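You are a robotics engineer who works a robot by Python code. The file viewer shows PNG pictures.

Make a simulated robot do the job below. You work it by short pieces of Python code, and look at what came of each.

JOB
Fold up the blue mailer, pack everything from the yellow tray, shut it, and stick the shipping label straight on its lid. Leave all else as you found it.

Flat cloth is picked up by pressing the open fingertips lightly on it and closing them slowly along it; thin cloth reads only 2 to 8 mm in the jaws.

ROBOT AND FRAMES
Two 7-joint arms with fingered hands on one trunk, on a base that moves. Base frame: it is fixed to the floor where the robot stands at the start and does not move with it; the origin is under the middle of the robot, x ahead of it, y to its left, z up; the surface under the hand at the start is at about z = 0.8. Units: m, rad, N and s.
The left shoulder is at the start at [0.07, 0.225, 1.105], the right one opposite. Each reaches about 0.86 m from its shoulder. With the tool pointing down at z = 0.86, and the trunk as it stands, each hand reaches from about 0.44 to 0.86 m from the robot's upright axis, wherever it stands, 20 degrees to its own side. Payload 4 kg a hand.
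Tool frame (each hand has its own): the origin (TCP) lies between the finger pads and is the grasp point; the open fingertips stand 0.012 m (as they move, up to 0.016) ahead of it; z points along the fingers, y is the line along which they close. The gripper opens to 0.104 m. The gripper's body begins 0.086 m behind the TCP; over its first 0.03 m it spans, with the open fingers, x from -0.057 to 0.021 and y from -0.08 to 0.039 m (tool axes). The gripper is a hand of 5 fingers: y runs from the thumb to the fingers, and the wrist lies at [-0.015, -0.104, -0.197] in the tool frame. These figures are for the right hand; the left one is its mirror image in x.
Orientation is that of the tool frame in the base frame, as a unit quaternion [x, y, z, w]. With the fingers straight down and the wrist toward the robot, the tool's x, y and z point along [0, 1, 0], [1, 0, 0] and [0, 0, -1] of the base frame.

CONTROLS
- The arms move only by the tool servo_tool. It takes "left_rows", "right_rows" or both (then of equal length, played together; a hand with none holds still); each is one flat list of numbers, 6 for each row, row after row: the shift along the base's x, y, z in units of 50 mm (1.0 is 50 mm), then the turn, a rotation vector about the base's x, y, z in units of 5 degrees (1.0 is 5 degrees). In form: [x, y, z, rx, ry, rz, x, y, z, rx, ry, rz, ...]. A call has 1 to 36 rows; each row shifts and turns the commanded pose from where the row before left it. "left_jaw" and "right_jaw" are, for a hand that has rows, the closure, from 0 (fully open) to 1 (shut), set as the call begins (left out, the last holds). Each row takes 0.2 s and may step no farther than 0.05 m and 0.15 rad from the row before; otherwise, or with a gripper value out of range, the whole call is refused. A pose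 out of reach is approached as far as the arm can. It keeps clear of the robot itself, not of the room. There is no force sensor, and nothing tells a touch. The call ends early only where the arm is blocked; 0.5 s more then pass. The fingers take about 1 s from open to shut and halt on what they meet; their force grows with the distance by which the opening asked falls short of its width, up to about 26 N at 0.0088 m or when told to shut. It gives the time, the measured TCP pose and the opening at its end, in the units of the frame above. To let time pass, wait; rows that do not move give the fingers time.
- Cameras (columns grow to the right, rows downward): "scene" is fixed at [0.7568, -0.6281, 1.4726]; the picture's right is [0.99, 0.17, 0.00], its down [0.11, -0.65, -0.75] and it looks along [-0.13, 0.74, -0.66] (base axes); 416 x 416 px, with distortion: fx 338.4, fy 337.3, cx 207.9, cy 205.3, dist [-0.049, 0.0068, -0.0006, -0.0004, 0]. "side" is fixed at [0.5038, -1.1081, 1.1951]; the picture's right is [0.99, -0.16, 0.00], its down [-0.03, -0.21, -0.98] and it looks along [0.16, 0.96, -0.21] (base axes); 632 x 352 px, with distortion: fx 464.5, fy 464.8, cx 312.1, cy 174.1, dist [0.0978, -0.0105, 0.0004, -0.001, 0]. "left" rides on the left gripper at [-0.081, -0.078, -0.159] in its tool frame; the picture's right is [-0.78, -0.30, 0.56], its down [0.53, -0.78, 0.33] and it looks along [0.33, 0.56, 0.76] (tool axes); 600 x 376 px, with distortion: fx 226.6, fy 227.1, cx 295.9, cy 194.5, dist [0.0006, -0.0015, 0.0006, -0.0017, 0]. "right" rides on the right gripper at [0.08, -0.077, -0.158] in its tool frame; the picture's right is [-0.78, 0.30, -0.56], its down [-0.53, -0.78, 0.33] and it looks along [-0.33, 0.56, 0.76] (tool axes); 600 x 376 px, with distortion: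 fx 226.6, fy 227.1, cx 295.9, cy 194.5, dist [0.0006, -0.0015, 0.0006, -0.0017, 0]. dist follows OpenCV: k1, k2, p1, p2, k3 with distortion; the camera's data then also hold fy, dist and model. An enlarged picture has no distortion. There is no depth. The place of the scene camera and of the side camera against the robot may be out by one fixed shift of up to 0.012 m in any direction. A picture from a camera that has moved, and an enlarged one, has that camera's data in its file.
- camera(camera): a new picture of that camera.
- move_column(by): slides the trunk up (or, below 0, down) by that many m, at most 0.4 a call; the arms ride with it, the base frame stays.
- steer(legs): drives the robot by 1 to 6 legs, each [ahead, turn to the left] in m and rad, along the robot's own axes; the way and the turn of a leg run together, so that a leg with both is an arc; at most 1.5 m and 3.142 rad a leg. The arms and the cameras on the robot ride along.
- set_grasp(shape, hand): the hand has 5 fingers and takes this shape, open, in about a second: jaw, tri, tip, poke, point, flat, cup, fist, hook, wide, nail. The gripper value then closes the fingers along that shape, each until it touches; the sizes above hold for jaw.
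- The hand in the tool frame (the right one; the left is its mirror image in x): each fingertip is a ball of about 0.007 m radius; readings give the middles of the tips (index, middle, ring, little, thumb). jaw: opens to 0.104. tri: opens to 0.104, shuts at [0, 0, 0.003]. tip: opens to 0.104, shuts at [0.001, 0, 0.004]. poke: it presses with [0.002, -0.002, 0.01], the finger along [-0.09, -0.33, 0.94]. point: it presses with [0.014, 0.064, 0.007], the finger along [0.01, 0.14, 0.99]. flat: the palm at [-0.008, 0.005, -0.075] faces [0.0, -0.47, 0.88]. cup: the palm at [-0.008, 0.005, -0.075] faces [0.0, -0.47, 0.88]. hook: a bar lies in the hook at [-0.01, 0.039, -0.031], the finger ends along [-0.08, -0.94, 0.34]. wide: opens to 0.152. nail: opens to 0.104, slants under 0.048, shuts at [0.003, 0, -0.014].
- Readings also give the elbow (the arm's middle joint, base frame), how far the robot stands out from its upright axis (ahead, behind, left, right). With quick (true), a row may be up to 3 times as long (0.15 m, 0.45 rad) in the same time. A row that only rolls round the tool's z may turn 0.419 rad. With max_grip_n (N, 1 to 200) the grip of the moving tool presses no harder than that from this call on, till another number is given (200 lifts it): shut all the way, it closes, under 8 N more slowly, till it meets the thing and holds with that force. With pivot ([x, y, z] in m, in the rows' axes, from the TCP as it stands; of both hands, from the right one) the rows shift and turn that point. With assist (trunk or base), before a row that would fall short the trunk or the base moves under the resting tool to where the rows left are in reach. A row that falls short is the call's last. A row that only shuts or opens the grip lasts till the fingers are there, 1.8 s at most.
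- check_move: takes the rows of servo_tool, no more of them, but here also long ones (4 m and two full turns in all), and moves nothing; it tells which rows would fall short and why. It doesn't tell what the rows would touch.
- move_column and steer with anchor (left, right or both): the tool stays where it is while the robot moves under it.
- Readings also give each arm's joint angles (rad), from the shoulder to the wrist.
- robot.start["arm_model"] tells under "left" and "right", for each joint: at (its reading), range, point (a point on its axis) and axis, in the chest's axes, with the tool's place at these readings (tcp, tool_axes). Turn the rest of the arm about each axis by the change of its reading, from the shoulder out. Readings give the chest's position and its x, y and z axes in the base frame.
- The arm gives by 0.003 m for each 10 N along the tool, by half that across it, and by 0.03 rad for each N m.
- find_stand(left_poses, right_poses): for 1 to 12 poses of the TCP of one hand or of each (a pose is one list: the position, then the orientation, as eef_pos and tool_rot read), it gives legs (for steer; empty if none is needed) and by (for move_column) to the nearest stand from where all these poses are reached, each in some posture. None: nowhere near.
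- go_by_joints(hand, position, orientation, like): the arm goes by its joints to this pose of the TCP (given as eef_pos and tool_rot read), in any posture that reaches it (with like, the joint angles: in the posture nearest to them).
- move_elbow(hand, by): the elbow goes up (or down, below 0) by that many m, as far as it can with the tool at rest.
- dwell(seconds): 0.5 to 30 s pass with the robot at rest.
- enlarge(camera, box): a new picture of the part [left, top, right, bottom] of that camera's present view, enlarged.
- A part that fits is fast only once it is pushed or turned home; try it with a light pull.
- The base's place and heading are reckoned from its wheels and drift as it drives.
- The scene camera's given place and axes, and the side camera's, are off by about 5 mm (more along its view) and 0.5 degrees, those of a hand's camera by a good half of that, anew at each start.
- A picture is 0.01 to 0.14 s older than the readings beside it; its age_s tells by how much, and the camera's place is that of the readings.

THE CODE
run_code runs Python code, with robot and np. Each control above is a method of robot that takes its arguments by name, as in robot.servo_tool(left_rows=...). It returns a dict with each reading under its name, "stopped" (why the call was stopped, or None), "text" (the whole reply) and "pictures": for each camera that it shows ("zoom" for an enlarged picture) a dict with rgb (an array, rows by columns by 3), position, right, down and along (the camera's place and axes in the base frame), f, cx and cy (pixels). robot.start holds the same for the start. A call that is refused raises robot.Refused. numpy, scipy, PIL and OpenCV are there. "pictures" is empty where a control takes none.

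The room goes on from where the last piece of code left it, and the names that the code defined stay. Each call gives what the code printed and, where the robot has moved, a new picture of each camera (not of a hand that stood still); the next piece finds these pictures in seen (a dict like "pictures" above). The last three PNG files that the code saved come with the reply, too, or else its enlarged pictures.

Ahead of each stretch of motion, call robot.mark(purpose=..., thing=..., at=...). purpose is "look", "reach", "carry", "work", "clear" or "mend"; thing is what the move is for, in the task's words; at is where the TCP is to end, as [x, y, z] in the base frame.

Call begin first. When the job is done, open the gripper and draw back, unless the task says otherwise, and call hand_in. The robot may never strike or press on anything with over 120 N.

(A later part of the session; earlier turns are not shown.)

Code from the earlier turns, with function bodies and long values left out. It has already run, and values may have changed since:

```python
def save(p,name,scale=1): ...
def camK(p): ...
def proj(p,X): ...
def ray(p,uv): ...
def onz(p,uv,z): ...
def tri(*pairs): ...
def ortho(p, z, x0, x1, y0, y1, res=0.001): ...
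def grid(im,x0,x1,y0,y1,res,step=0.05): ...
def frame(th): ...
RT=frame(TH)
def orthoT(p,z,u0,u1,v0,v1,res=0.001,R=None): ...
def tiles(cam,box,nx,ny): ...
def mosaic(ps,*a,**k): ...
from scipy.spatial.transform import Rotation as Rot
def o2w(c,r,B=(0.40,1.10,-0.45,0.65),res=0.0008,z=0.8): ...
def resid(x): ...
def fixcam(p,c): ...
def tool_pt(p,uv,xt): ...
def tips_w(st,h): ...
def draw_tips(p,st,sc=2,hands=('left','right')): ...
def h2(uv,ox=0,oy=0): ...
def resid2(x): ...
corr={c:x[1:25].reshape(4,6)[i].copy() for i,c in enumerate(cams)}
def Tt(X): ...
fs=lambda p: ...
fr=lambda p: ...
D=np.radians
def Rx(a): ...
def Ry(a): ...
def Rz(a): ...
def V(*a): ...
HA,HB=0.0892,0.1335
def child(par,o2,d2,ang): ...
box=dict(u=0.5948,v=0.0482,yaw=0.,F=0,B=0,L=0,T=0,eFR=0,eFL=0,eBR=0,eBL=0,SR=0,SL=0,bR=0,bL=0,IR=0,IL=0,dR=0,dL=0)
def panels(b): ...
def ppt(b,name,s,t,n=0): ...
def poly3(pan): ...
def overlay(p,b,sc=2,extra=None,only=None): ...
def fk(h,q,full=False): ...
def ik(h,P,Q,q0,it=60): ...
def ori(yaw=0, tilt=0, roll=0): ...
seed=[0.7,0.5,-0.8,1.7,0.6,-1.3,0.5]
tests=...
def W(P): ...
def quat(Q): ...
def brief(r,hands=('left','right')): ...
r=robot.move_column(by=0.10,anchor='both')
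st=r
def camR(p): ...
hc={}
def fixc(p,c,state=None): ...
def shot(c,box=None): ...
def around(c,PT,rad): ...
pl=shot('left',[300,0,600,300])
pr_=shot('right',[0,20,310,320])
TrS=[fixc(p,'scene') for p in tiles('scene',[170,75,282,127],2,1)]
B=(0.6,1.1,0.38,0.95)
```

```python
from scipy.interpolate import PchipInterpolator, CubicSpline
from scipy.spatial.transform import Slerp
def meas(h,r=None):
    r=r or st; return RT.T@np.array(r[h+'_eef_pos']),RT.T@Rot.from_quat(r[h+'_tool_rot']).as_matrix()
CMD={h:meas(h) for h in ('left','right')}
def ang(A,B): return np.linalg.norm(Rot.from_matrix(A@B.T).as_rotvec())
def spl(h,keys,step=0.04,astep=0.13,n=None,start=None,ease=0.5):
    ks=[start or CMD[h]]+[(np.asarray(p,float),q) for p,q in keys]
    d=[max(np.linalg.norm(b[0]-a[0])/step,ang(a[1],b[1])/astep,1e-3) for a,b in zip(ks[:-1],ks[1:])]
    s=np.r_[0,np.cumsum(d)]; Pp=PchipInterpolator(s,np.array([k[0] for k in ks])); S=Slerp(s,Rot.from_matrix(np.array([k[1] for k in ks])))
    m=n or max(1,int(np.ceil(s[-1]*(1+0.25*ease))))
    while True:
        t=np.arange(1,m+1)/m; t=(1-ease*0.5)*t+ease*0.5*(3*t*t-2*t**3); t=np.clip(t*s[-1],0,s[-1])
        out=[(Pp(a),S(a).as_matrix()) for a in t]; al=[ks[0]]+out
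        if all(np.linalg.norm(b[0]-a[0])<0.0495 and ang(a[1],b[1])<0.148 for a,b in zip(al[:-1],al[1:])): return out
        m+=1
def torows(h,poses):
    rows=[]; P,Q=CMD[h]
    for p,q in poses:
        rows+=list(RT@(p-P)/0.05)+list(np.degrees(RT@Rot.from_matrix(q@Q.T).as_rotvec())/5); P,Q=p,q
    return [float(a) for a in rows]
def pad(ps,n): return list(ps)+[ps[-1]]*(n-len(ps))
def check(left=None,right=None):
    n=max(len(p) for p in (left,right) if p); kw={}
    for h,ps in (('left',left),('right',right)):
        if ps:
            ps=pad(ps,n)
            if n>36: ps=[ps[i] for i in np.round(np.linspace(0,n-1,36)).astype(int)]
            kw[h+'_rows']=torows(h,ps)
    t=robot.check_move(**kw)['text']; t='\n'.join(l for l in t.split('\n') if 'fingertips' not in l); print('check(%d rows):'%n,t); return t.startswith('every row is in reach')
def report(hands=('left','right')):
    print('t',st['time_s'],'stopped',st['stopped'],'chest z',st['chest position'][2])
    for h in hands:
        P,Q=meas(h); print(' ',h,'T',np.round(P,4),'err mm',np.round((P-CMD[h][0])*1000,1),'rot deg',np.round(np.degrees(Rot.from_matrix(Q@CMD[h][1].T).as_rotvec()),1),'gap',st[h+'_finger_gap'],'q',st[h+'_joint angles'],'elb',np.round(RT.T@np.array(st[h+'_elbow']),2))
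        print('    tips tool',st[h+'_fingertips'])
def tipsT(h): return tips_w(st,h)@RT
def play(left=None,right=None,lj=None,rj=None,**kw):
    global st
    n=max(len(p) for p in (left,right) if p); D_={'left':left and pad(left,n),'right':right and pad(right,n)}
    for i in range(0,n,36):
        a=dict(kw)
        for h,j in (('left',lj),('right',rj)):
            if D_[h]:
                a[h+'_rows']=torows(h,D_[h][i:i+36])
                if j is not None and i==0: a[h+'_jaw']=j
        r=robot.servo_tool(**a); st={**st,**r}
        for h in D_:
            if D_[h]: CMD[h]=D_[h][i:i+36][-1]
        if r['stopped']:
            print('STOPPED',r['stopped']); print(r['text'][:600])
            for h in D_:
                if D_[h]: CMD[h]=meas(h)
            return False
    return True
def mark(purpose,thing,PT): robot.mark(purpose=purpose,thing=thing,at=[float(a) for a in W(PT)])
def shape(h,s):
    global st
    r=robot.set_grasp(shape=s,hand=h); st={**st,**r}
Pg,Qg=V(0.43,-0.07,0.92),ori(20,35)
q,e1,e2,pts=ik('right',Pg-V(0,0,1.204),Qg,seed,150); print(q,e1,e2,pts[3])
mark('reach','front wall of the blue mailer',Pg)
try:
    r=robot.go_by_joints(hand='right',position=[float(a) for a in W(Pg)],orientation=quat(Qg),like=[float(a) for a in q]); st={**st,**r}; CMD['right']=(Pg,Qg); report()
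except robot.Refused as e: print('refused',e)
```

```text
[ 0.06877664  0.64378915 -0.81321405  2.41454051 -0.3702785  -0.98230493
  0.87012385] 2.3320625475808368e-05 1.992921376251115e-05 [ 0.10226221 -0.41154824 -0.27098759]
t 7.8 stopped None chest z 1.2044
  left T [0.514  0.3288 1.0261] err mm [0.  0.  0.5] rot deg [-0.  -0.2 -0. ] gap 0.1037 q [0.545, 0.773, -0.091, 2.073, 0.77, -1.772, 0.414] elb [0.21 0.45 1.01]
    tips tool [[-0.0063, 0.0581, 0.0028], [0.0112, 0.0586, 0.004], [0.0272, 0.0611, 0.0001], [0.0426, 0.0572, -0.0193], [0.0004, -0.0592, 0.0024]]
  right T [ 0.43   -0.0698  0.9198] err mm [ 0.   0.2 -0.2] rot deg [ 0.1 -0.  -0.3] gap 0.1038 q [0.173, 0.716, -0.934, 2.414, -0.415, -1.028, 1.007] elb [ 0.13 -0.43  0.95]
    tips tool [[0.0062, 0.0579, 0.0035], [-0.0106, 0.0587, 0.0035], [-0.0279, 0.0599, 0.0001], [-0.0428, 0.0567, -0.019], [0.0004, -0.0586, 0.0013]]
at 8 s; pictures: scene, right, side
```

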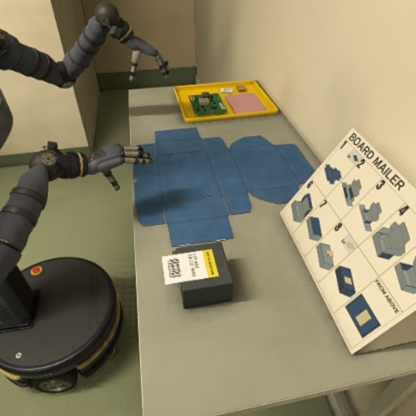

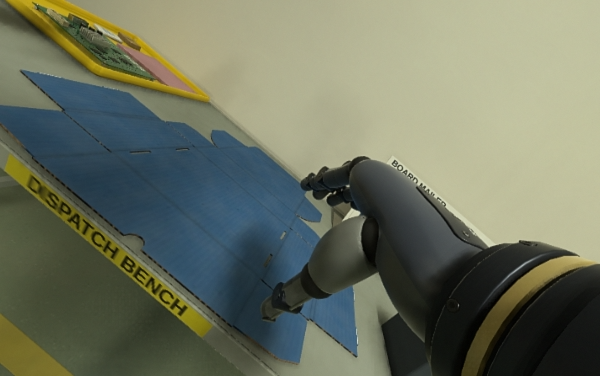

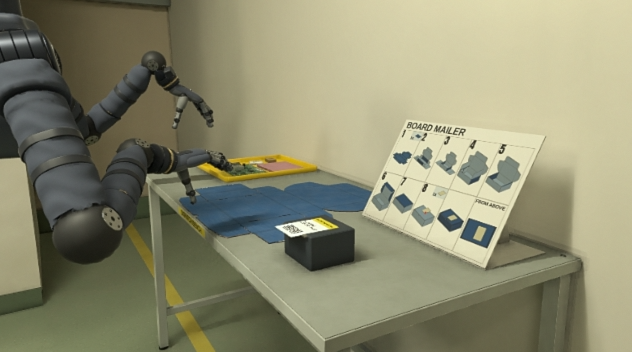

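```python
mark('reach','floor of the blue mailer',(0.592,0.10,0.8105))
shape('right','nail'); print(st['right_fingertips'])
Lp=spl('left',[((0.57,0.16,0.92),ori(-65)),((0.592,0.10,0.845),ori(-90)),((0.592,0.10,0.8105),ori(-90))],step=0.035)
Rp=spl('right',[((0.375,-0.04,0.85),ori(15,35))],n=len(Lp))
if check(Lp,Rp): play(Lp,Rp,rj=0.6); report()
save(around('side',CMD['right'][0]+V(-0.03,0,0.02),0.07),'a.png',2)
save(around('side',CMD['left'][0]+V(0,0,0.04),0.09),'b.png',2)
save(around('right',CMD['right'][0],0.06),'c.png',2)
```

```text
[[-0.0001, 0.0571, 0.003], [-0.009, -0.0045, -0.0455], [-0.0255, -0.0062, -0.0532], [-0.0354, -0.0085, -0.0567], [0.0004, -0.0586, 0.0013]]
check(15 rows): every row is in reach
t 12.3 stopped None chest z 1.2046
  left T [0.5916 0.1    0.8136] err mm [-0.4  0.   3.1] rot deg [-0.3 -0.2 -0. ] gap 0.1032 q [0.81, 0.276, -0.613, 1.068, 1.218, -1.44, -1.222] elb [0.31 0.3  0.99]
    tips tool [[-0.0063, 0.0581, 0.0028], [0.0112, 0.0586, 0.004], [0.0272, 0.0611, 0.0001], [0.0426, 0.0572, -0.0193], [0.0004, -0.0592, 0.0024]]
  right T [ 0.3746 -0.0398  0.8512] err mm [-0.4  0.2  1.2] rot deg [-0.  -0.2  0.2] gap 0.0408 q [-0.07, 0.569, -1.045, 2.29, -0.855, -1.016, 1.136] elb [ 0.06 -0.39  0.92]
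    tips tool [[0.0019, 0.0271, -0.014], [-0.009, -0.0041, -0.0466], [-0.0242, -0.0068, -0.0563], [-0.0369, -0.0082, -0.0612], [0.0025, -0.0291, -0.0155]]
at 12 s; pictures: scene, right, left, side, a.png, b.png, c.png
```

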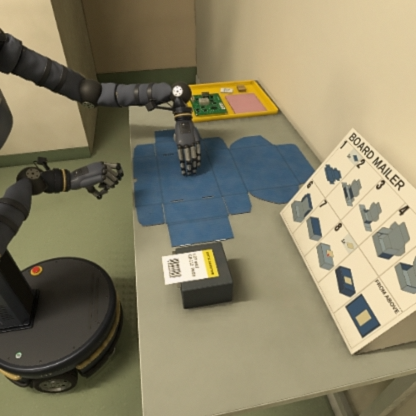

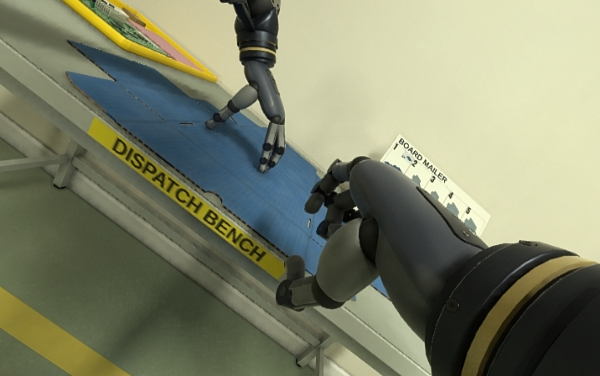

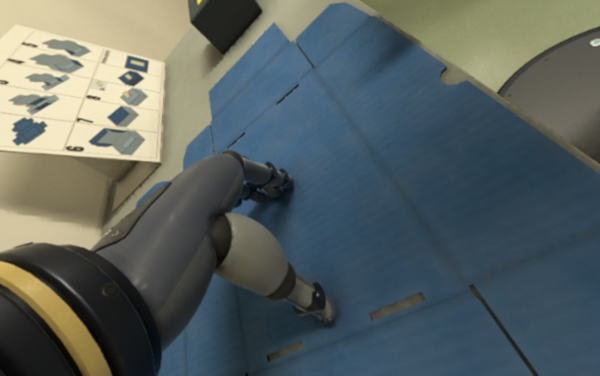

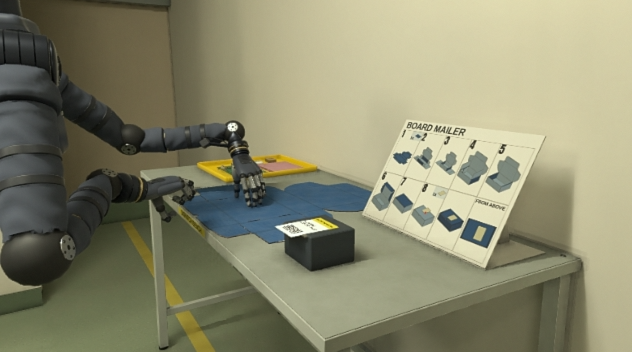

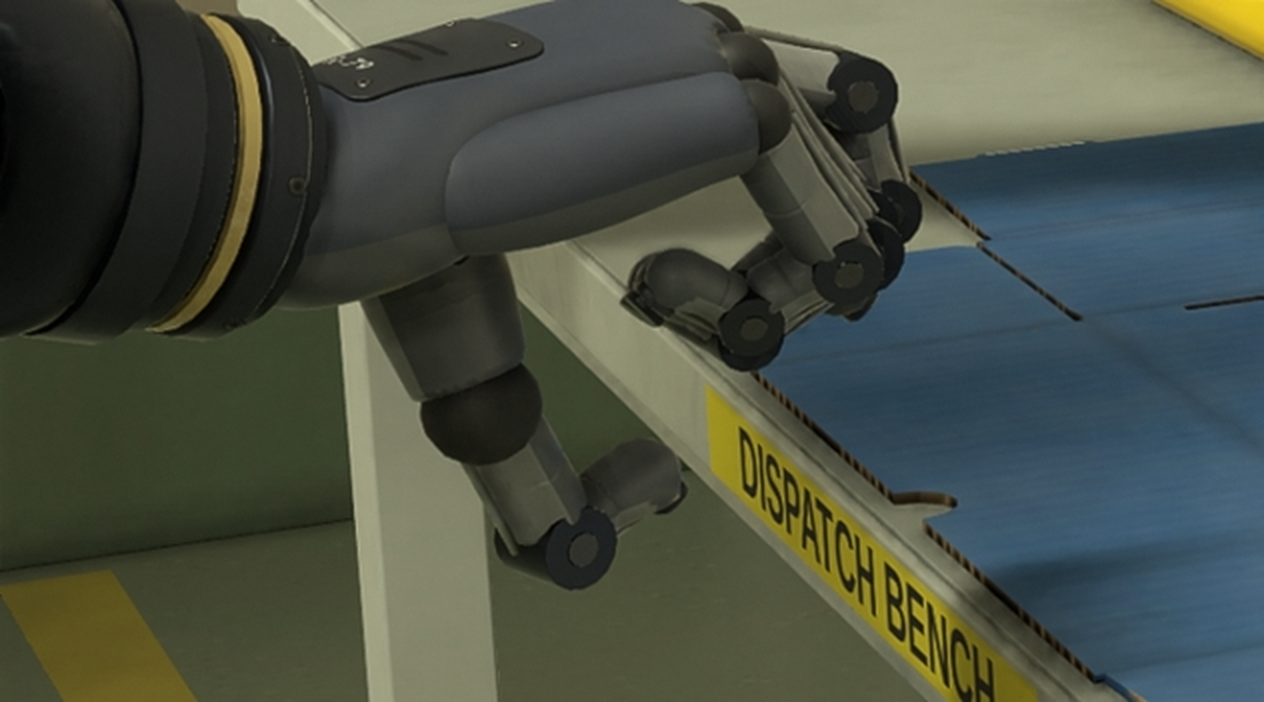

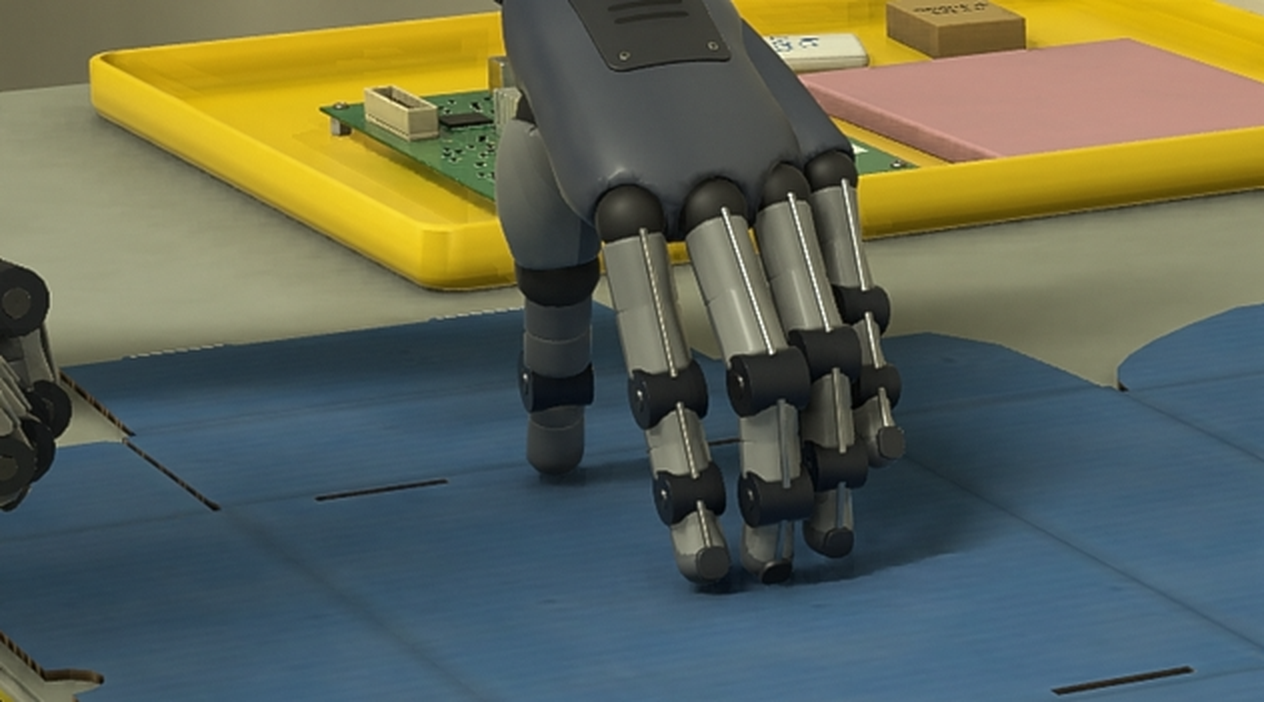

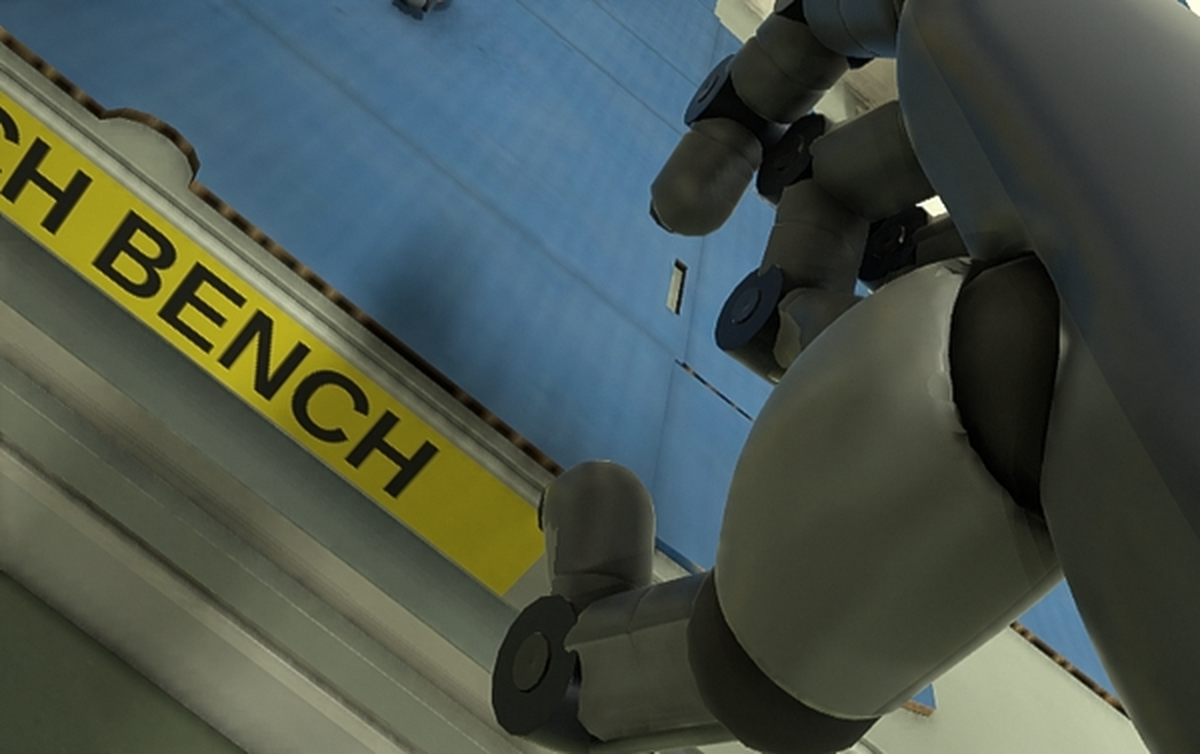

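```python
ps=around('side',CMD['right'][0]+V(-0.03,0,0.02),0.07); ph=around('right',CMD['right'][0],0.06)
def toolpt(p,uv,xt,h='right'):
    R=Rot.from_quat(st[h+'_tool_rot']).as_matrix(); P=np.array(st[h+'_eef_pos'])
    o,v=ray(p,h2(uv)); o=R.T@(o-P); v=R.T@v
    return np.round(o+v*(xt-o[0])/v[0],4)
for n,uv,xt in [('th tip',(645,475),0.0025),('th nail end',(688,488),0.0025),('th nail back',(660,515),0.0025),('th ip',(583,548),-0.007),('th mcp',(482,412),0.003),('th base',(440,270),0.003),('lit pip',(848,272),-0.05),('lit dip',(752,328),-0.046),('lit tip',(685,283),-0.037),('idx pip',(862,92),-0.005),('idx dip',(900,208),-0.005),('mid pip',(880,250),-0.017),('mid dip',(750,345),-0.017),('idx tip low',(855,320),0.002)]:
    print(n,toolpt(ps,uv,xt))
save(draw_tips(ps,st),'a.png')
save(around('side',tipsT('right')[4],0.03),'b.png',2)
save(around('left',CMD['right'][0],0.07),'c.png',2)
```

```text
th tip [ 0.0025 -0.0276 -0.0139]
th nail end [ 0.0025 -0.0228 -0.0047]
th nail back [ 0.0025 -0.0305 -0.005 ]
th ip [-0.007  -0.0484 -0.0179]
th mcp [ 0.003  -0.0433 -0.0494]
th base [ 0.003  -0.0314 -0.0776]
lit pip [-0.05    0.0146 -0.0435]
lit dip [-0.046  -0.0057 -0.0477]
lit tip [-0.037  -0.0075 -0.0599]
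idx pip [-0.005   0.0537 -0.044 ]
idx dip [-0.005   0.0449 -0.0191]
mid pip [-0.017   0.0325 -0.0226]
mid dip [-0.017  -0.     -0.0287]
idx tip low [ 0.002   0.0251 -0.0043]
at 12 s; pictures: a.png, b.png, c.png
```

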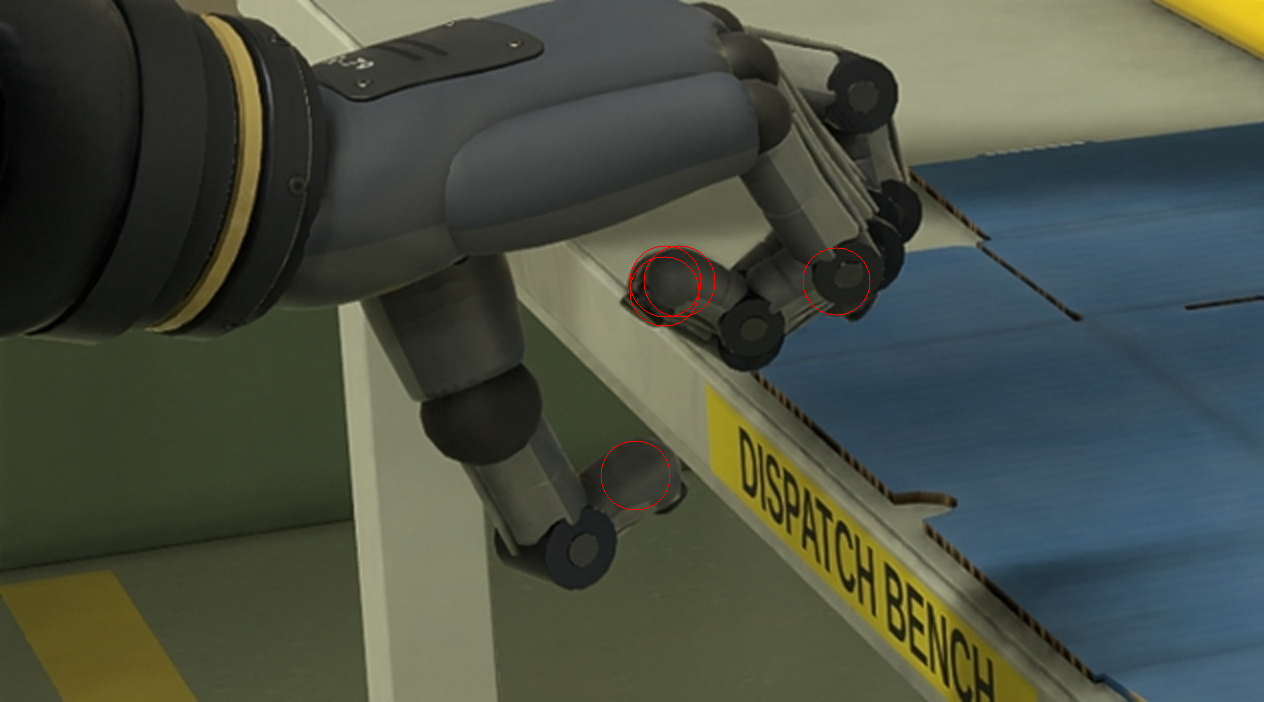

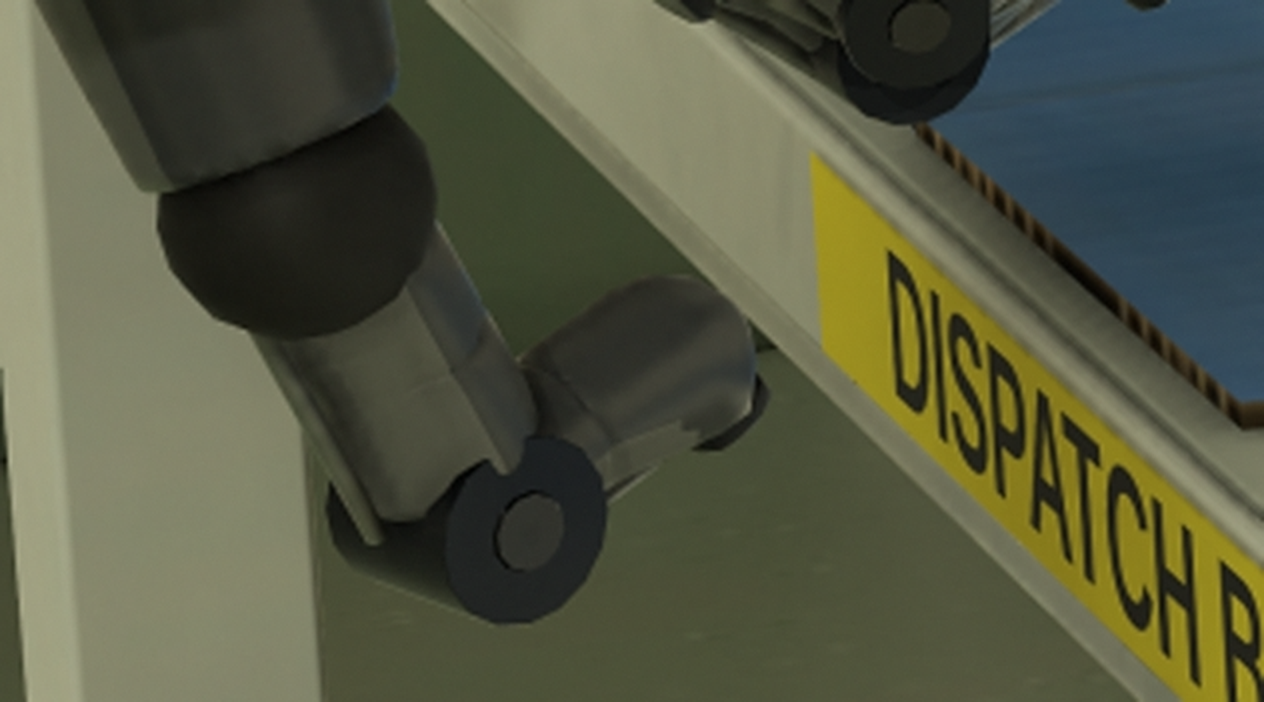

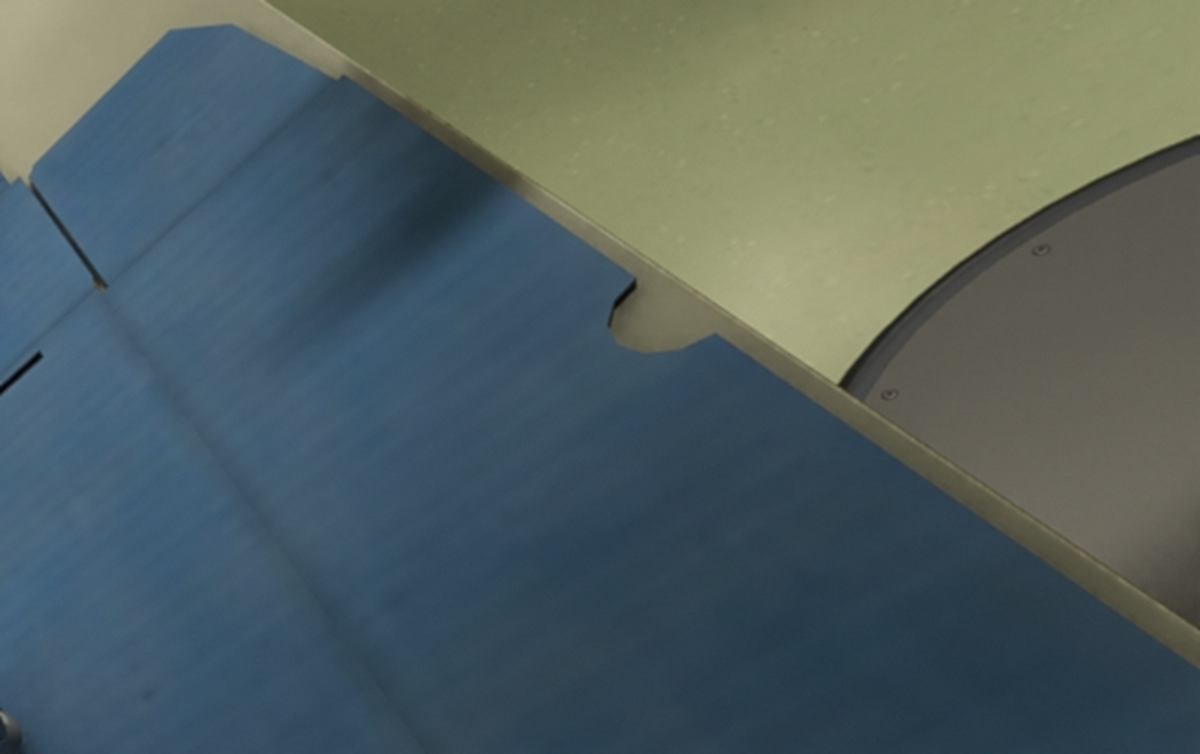

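```python
THN={'right':V(0.0025,-0.029,-0.0155),'left':V(-0.0025,-0.029,-0.0155)}
def at(pt,Q,off): return (np.asarray(pt,float)-Q@off,Q)
mark('work','blue mailer: slide its front wall over the edge',(0.560,0.12,0.8105))
Lp=spl('left',[((0.560,0.12,0.8105),ori(-90))],n=6)
Rp=spl('right',[at((0.368,-0.017,0.788),ori(15,40),THN['right'])],n=6)
if check(Lp,Rp): play(Lp,Rp); report()
box.update(u=0.5628,v=0.0682)
save(overlay(shot('scene',[120,110,320,270]),box,2.5),'a.png')
save(overlay(shot('left',[250,0,600,376]),box),'b.png')
save(overlay(around('side',(0.42,0,0.81),0.09),box),'c.png')
```

```text
check(6 rows): every row is in reach
t 14.0 stopped None chest z 1.2059
  left T [0.5607 0.1188 0.8136] err mm [ 0.7 -1.2  3.1] rot deg [-0.7 -0.6 -0. ] gap 0.104 q [0.707, 0.365, -0.586, 1.253, 1.237, -1.452, -1.173] elb [0.29 0.33 0.98]
    tips tool [[-0.0063, 0.0581, 0.0028], [0.0115, 0.0596, 0.0028], [0.0272, 0.0611, 0.0001], [0.0426, 0.0572, -0.0193], [0.0004, -0.0592, 0.0024]]
  right T [ 0.3984 -0.0117  0.796 ] err mm [-1.4 -0.6  1.2] rot deg [-0.1  0.   0.1] gap 0.0409 q [-0.059, 0.461, -1.058, 2.0, -1.112, -0.866, 1.382] elb [ 0.06 -0.36  0.9 ]
    tips tool [[0.0019, 0.0271, -0.014], [-0.009, -0.0041, -0.0466], [-0.0242, -0.0068, -0.0563], [-0.0369, -0.0082, -0.0612], [0.0025, -0.0291, -0.0155]]
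at 14 s; pictures: scene, right, left, side, a.png, b.png, c.png
```

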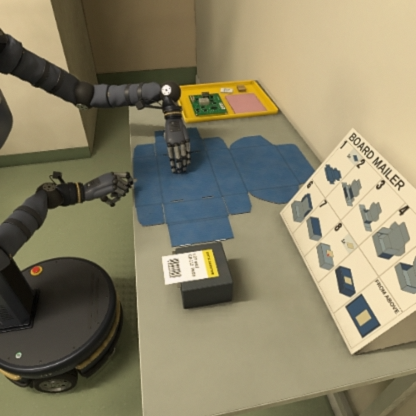

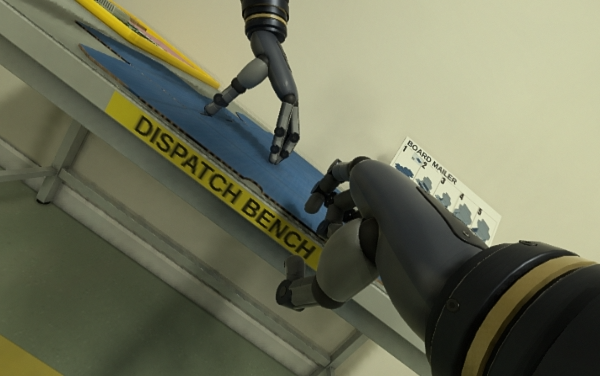

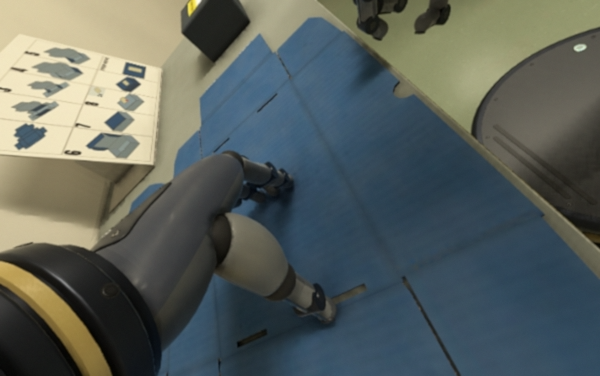

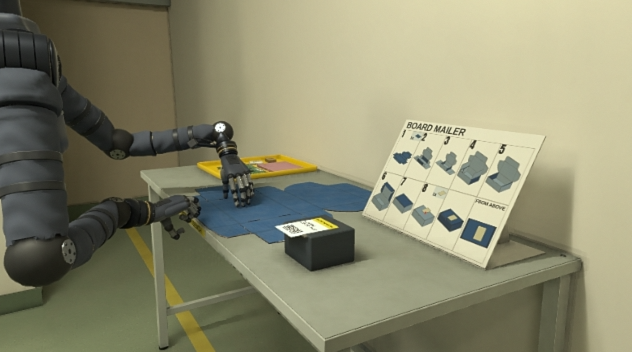

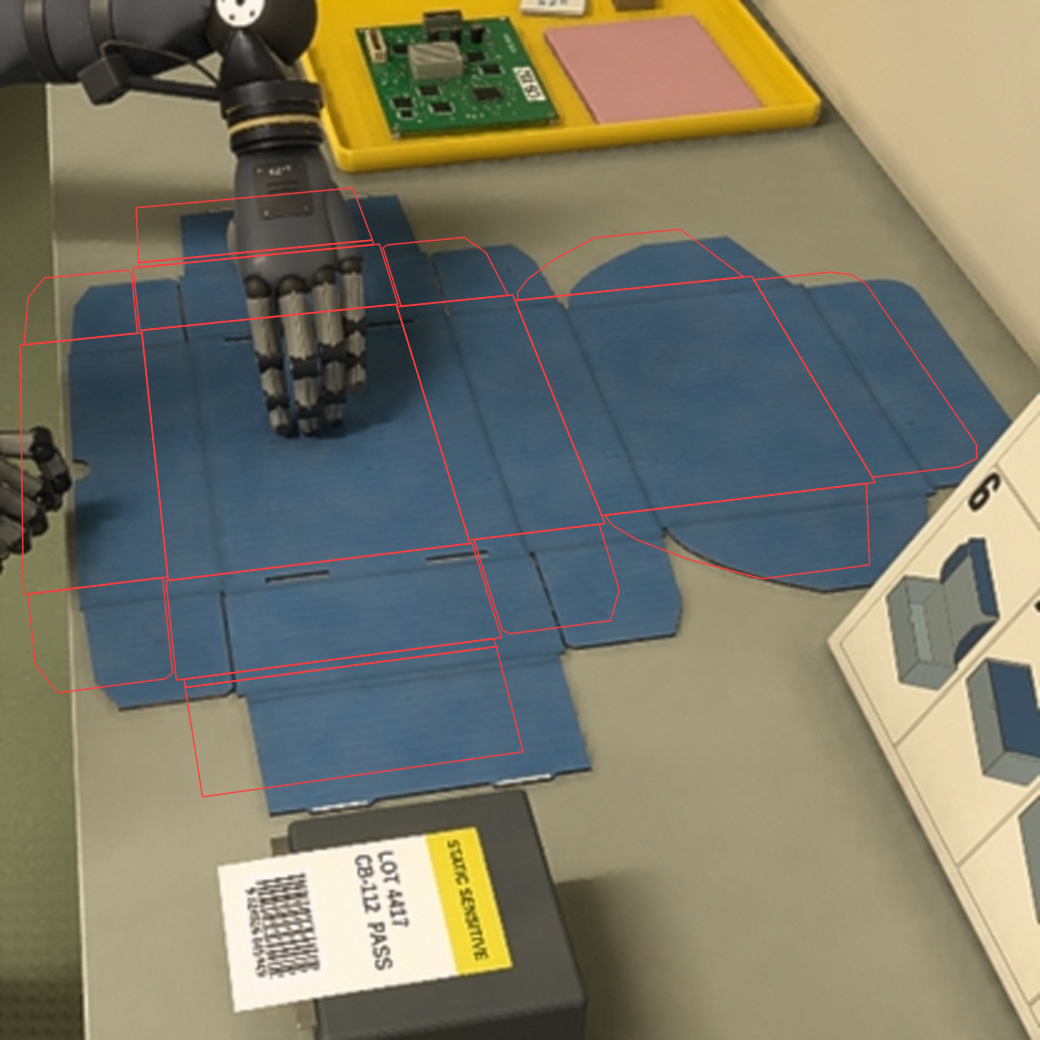

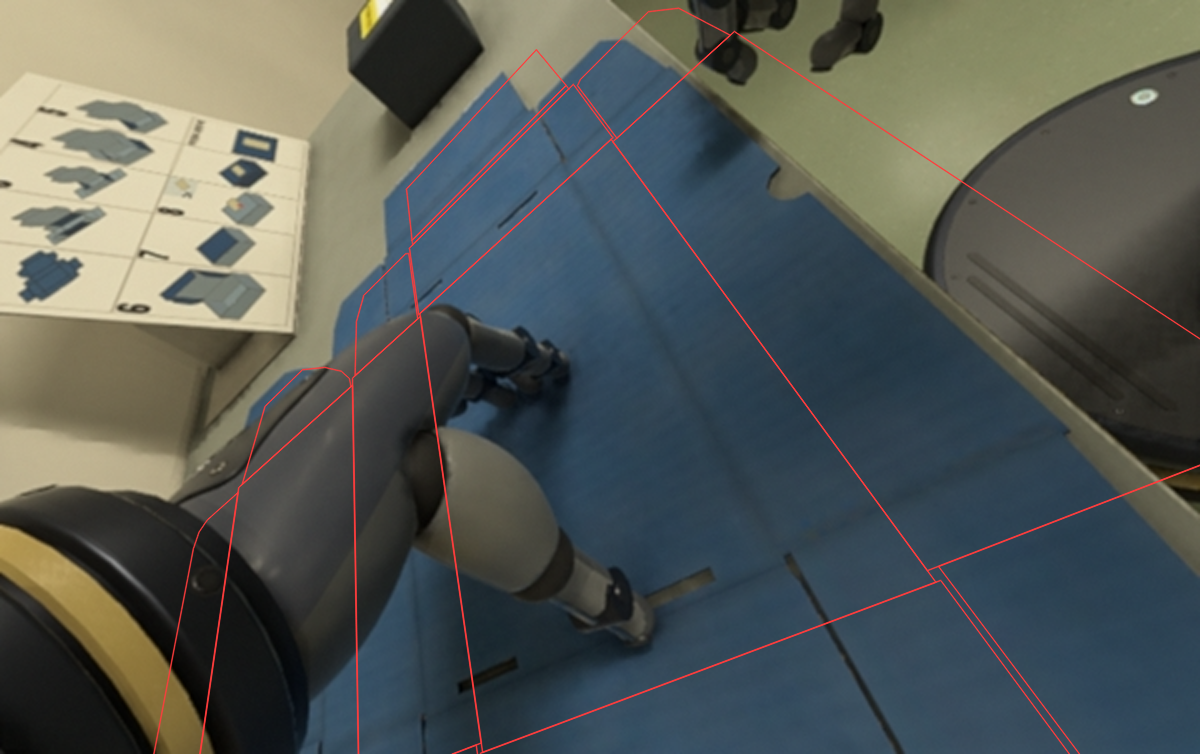

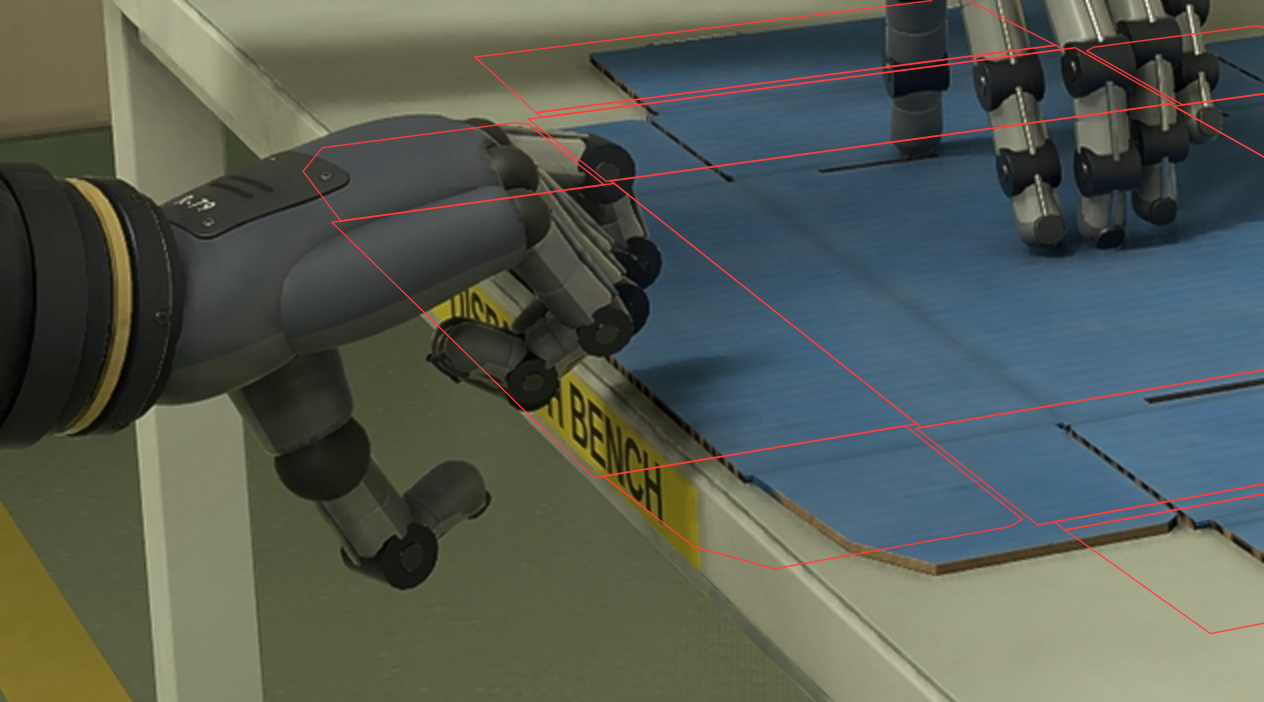

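```python
box.update(u=0.5948,v=0.0482)
mark('mend','front wall of the blue mailer',(0.449,-0.03,0.796))
Lp=spl('left',[((0.565,0.118,0.822),ori(-90)),((0.592,0.095,0.822),ori(-90)),((0.597,0.092,0.810),ori(-90))],n=9)
t=THN['right']
Rp=spl('right',[at((0.385,-0.03,0.815),ori(12,25),t),at((0.411,-0.035,0.817),ori(8,5.5),t),at((0.4135,-0.035,0.8080),ori(8,5.5),t)],n=9)
Rp+=spl('right',[at((0.4195,-0.035,0.8080),ori(8,5.5),t)],n=3,start=Rp[-1])
if check(Lp,Rp): play(Lp,Rp); report()
save(around('side',tipsT('right')[4]+V(0.01,0,0),0.035),'a.png',2)
save(around('right',tipsT('right')[4],0.03),'b.png',2)
save(around('left',tipsT('right')[4],0.04),'c.png',2)
```

```text
check(12 rows): every row is in reach
t 16.7 stopped None chest z 1.2045
  left T [0.5959 0.0927 0.8121] err mm [-1.1  0.7  2.1] rot deg [-0.4 -0.3 -0. ] gap 0.1035 q [0.822, 0.253, -0.616, 1.035, 1.211, -1.428, -1.229] elb [0.32 0.3  1.  ]
    tips tool [[-0.0063, 0.0581, 0.0028], [0.012, 0.0604, 0.003], [0.0272, 0.0611, 0.0001], [0.0426, 0.0572, -0.0193], [0.0004, -0.0592, 0.0024]]
  right T [ 0.4489 -0.0333  0.7971] err mm [-1.  -0.   1.7] rot deg [-0.  -0.3  0.1] gap 0.0409 q [0.25, 0.321, -0.881, 2.012, -0.131, -1.388, 0.819] elb [ 0.16 -0.31  0.9 ]
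    tips tool [[0.0019, 0.0271, -0.014], [-0.009, -0.0041, -0.0466], [-0.0242, -0.0068, -0.0563], [-0.0369, -0.0082, -0.0612], [0.0025, -0.0291, -0.0155]]
at 17 s; pictures: scene, right, left, side, a.png, b.png, c.png
```

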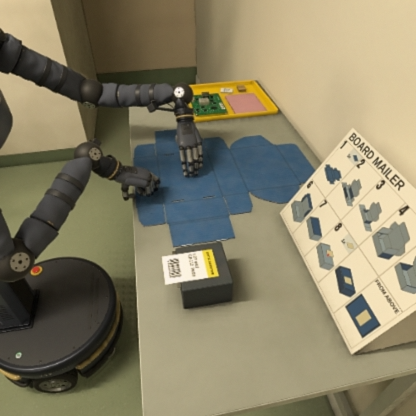

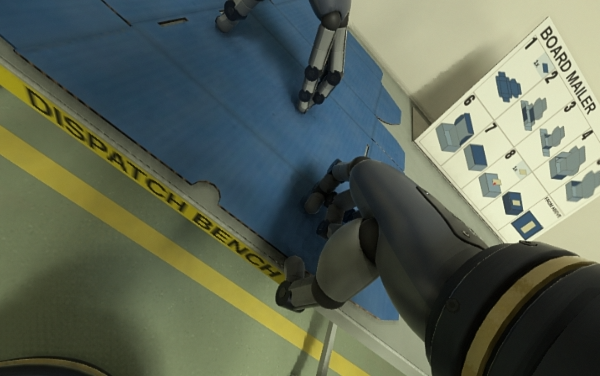

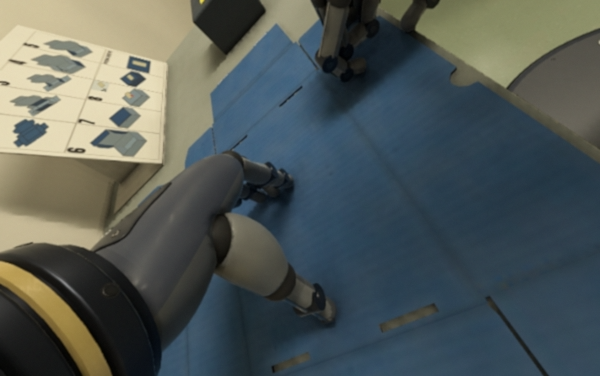

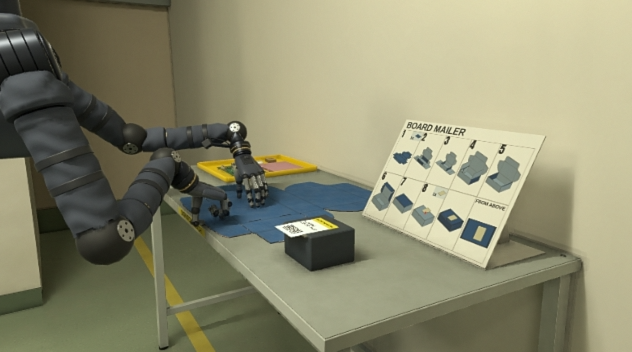

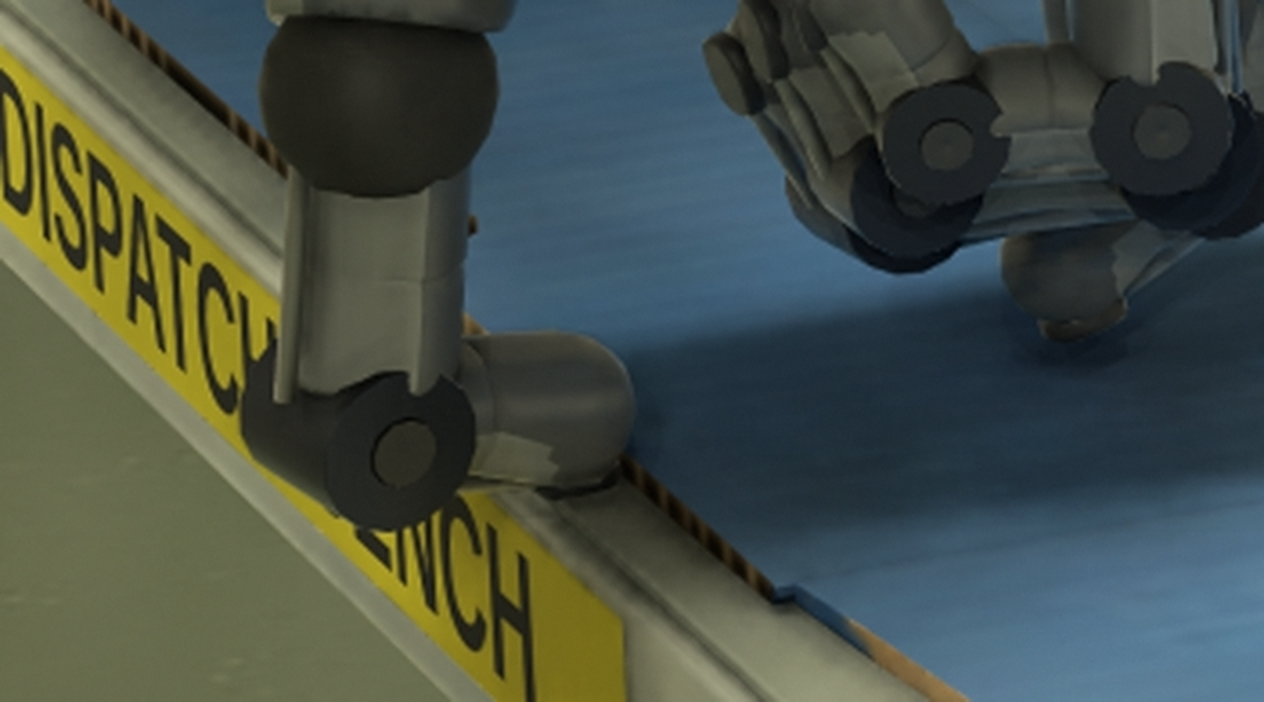

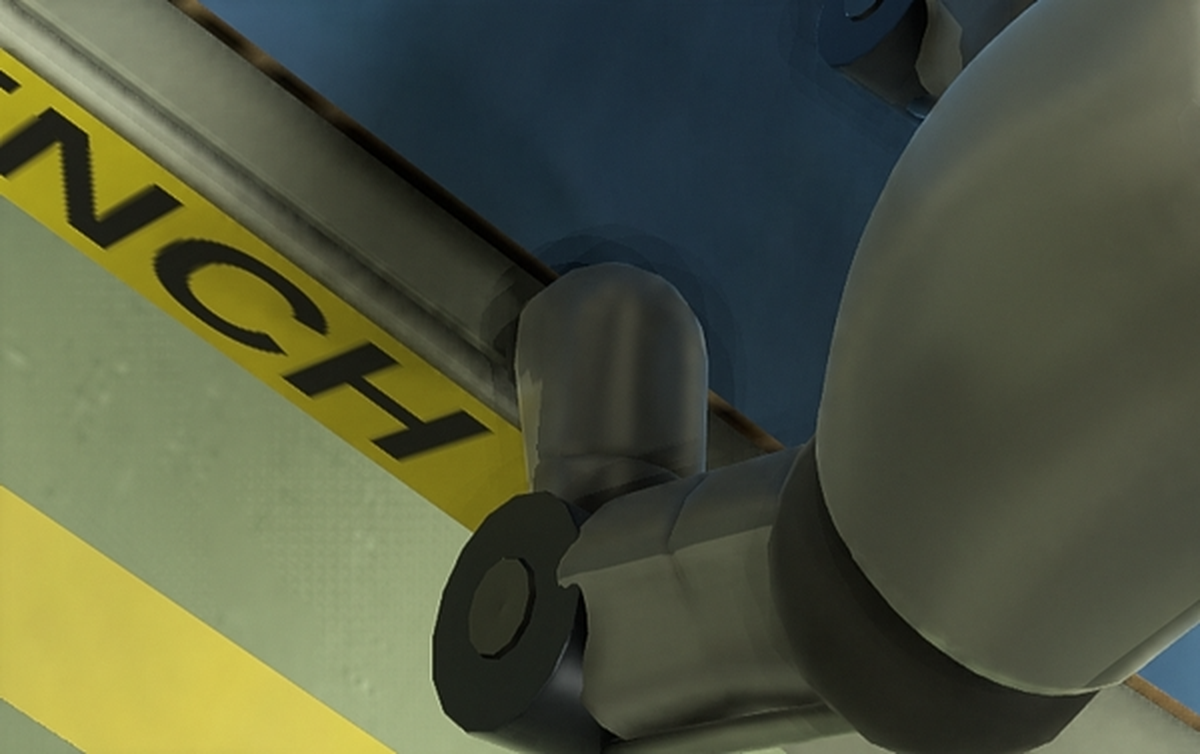

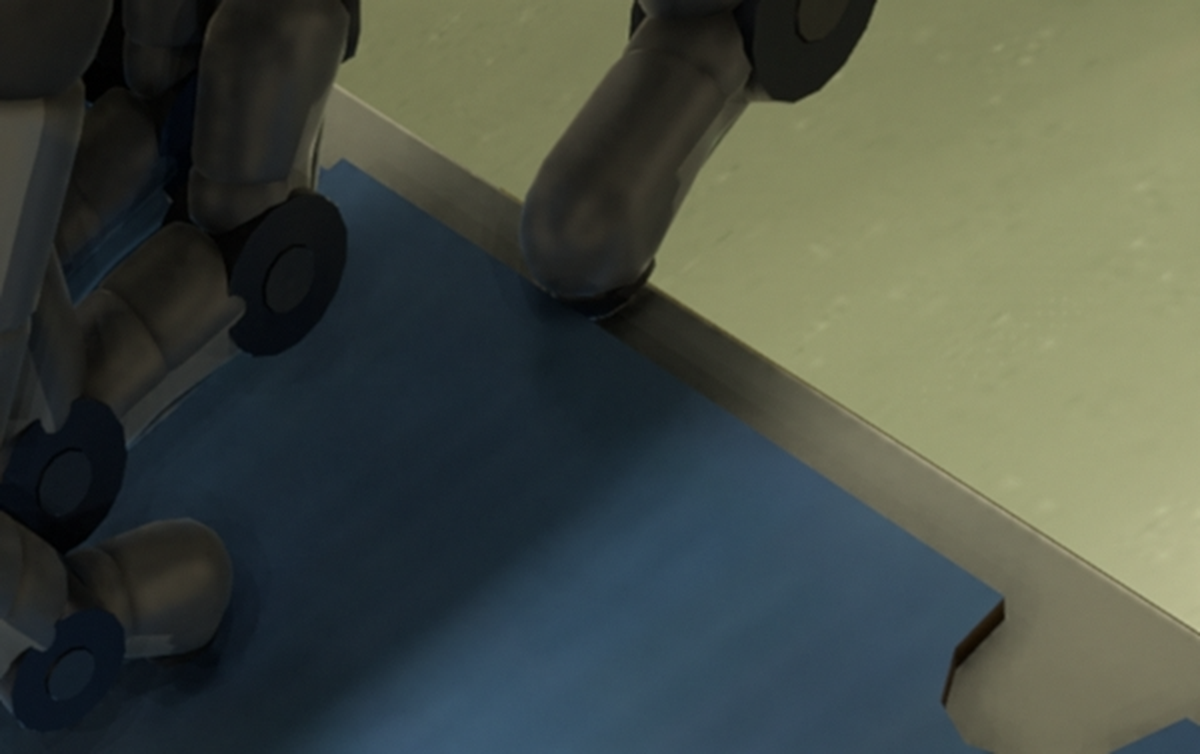

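```python
NP={'right':V(0.0025,-0.024,-0.007),'left':V(-0.0025,-0.024,-0.007)}
print(CMD['right'][0]+CMD['right'][1]@NP['right'])
def Fpt(phi,r,off=0,v=-0.034):
    a=D(phi); return V(box['u']-HA-r*np.cos(a)-off*np.sin(a),v,0.8015+r*np.sin(a)-off*np.cos(a))
Rp=[at(Fpt(0,0.0785,0.002),ori(8,5.5),NP['right'])]
for ph in (2,6,12,19,26): Rp.append(at(Fpt(ph,0.0785,0.0015),ori(8,5.5+ph*0.6),NP['right']))
mark('work','front wall of the blue mailer',Rp[-1][0])
play(right=Rp); report()
save(around('side',tipsT('right')[4]+V(0.02,0,-0.01),0.05),'a.png',2)
save(around('right',tipsT('right')[4],0.03),'b.png',2)
save(around('left',tipsT('right')[4],0.05),'c.png',2)
```

```text
[ 0.42523531 -0.03419396  0.80001836]
t 18.4 stopped None chest z 1.2044
  left T [0.5974 0.0914 0.8137] err mm [ 0.4 -0.6  3.7] rot deg [-0.5 -0.4  0.1] gap 0.1039 q [0.822, 0.253, -0.616, 1.035, 1.21, -1.424, -1.225] elb [0.32 0.3  1.  ]
    tips tool [[-0.0063, 0.0581, 0.0028], [0.0107, 0.0594, 0.0042], [0.0272, 0.0611, 0.0001], [0.0426, 0.0572, -0.0193], [0.0004, -0.0592, 0.0024]]
  right T [ 0.4596 -0.0332  0.84  ] err mm [ 0.2 -0.2  3.3] rot deg [ 0.1 -0.1  0.1] gap 0.0407 q [0.187, 0.363, -0.918, 2.115, -0.396, -1.251, 0.904] elb [ 0.14 -0.33  0.9 ]
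    tips tool [[0.0019, 0.0271, -0.014], [-0.009, -0.0041, -0.0466], [-0.0242, -0.0068, -0.0563], [-0.0369, -0.0082, -0.0612], [0.0002, -0.0287, -0.0151]]
at 18 s; pictures: scene, right, side, a.png, b.png, c.png
```

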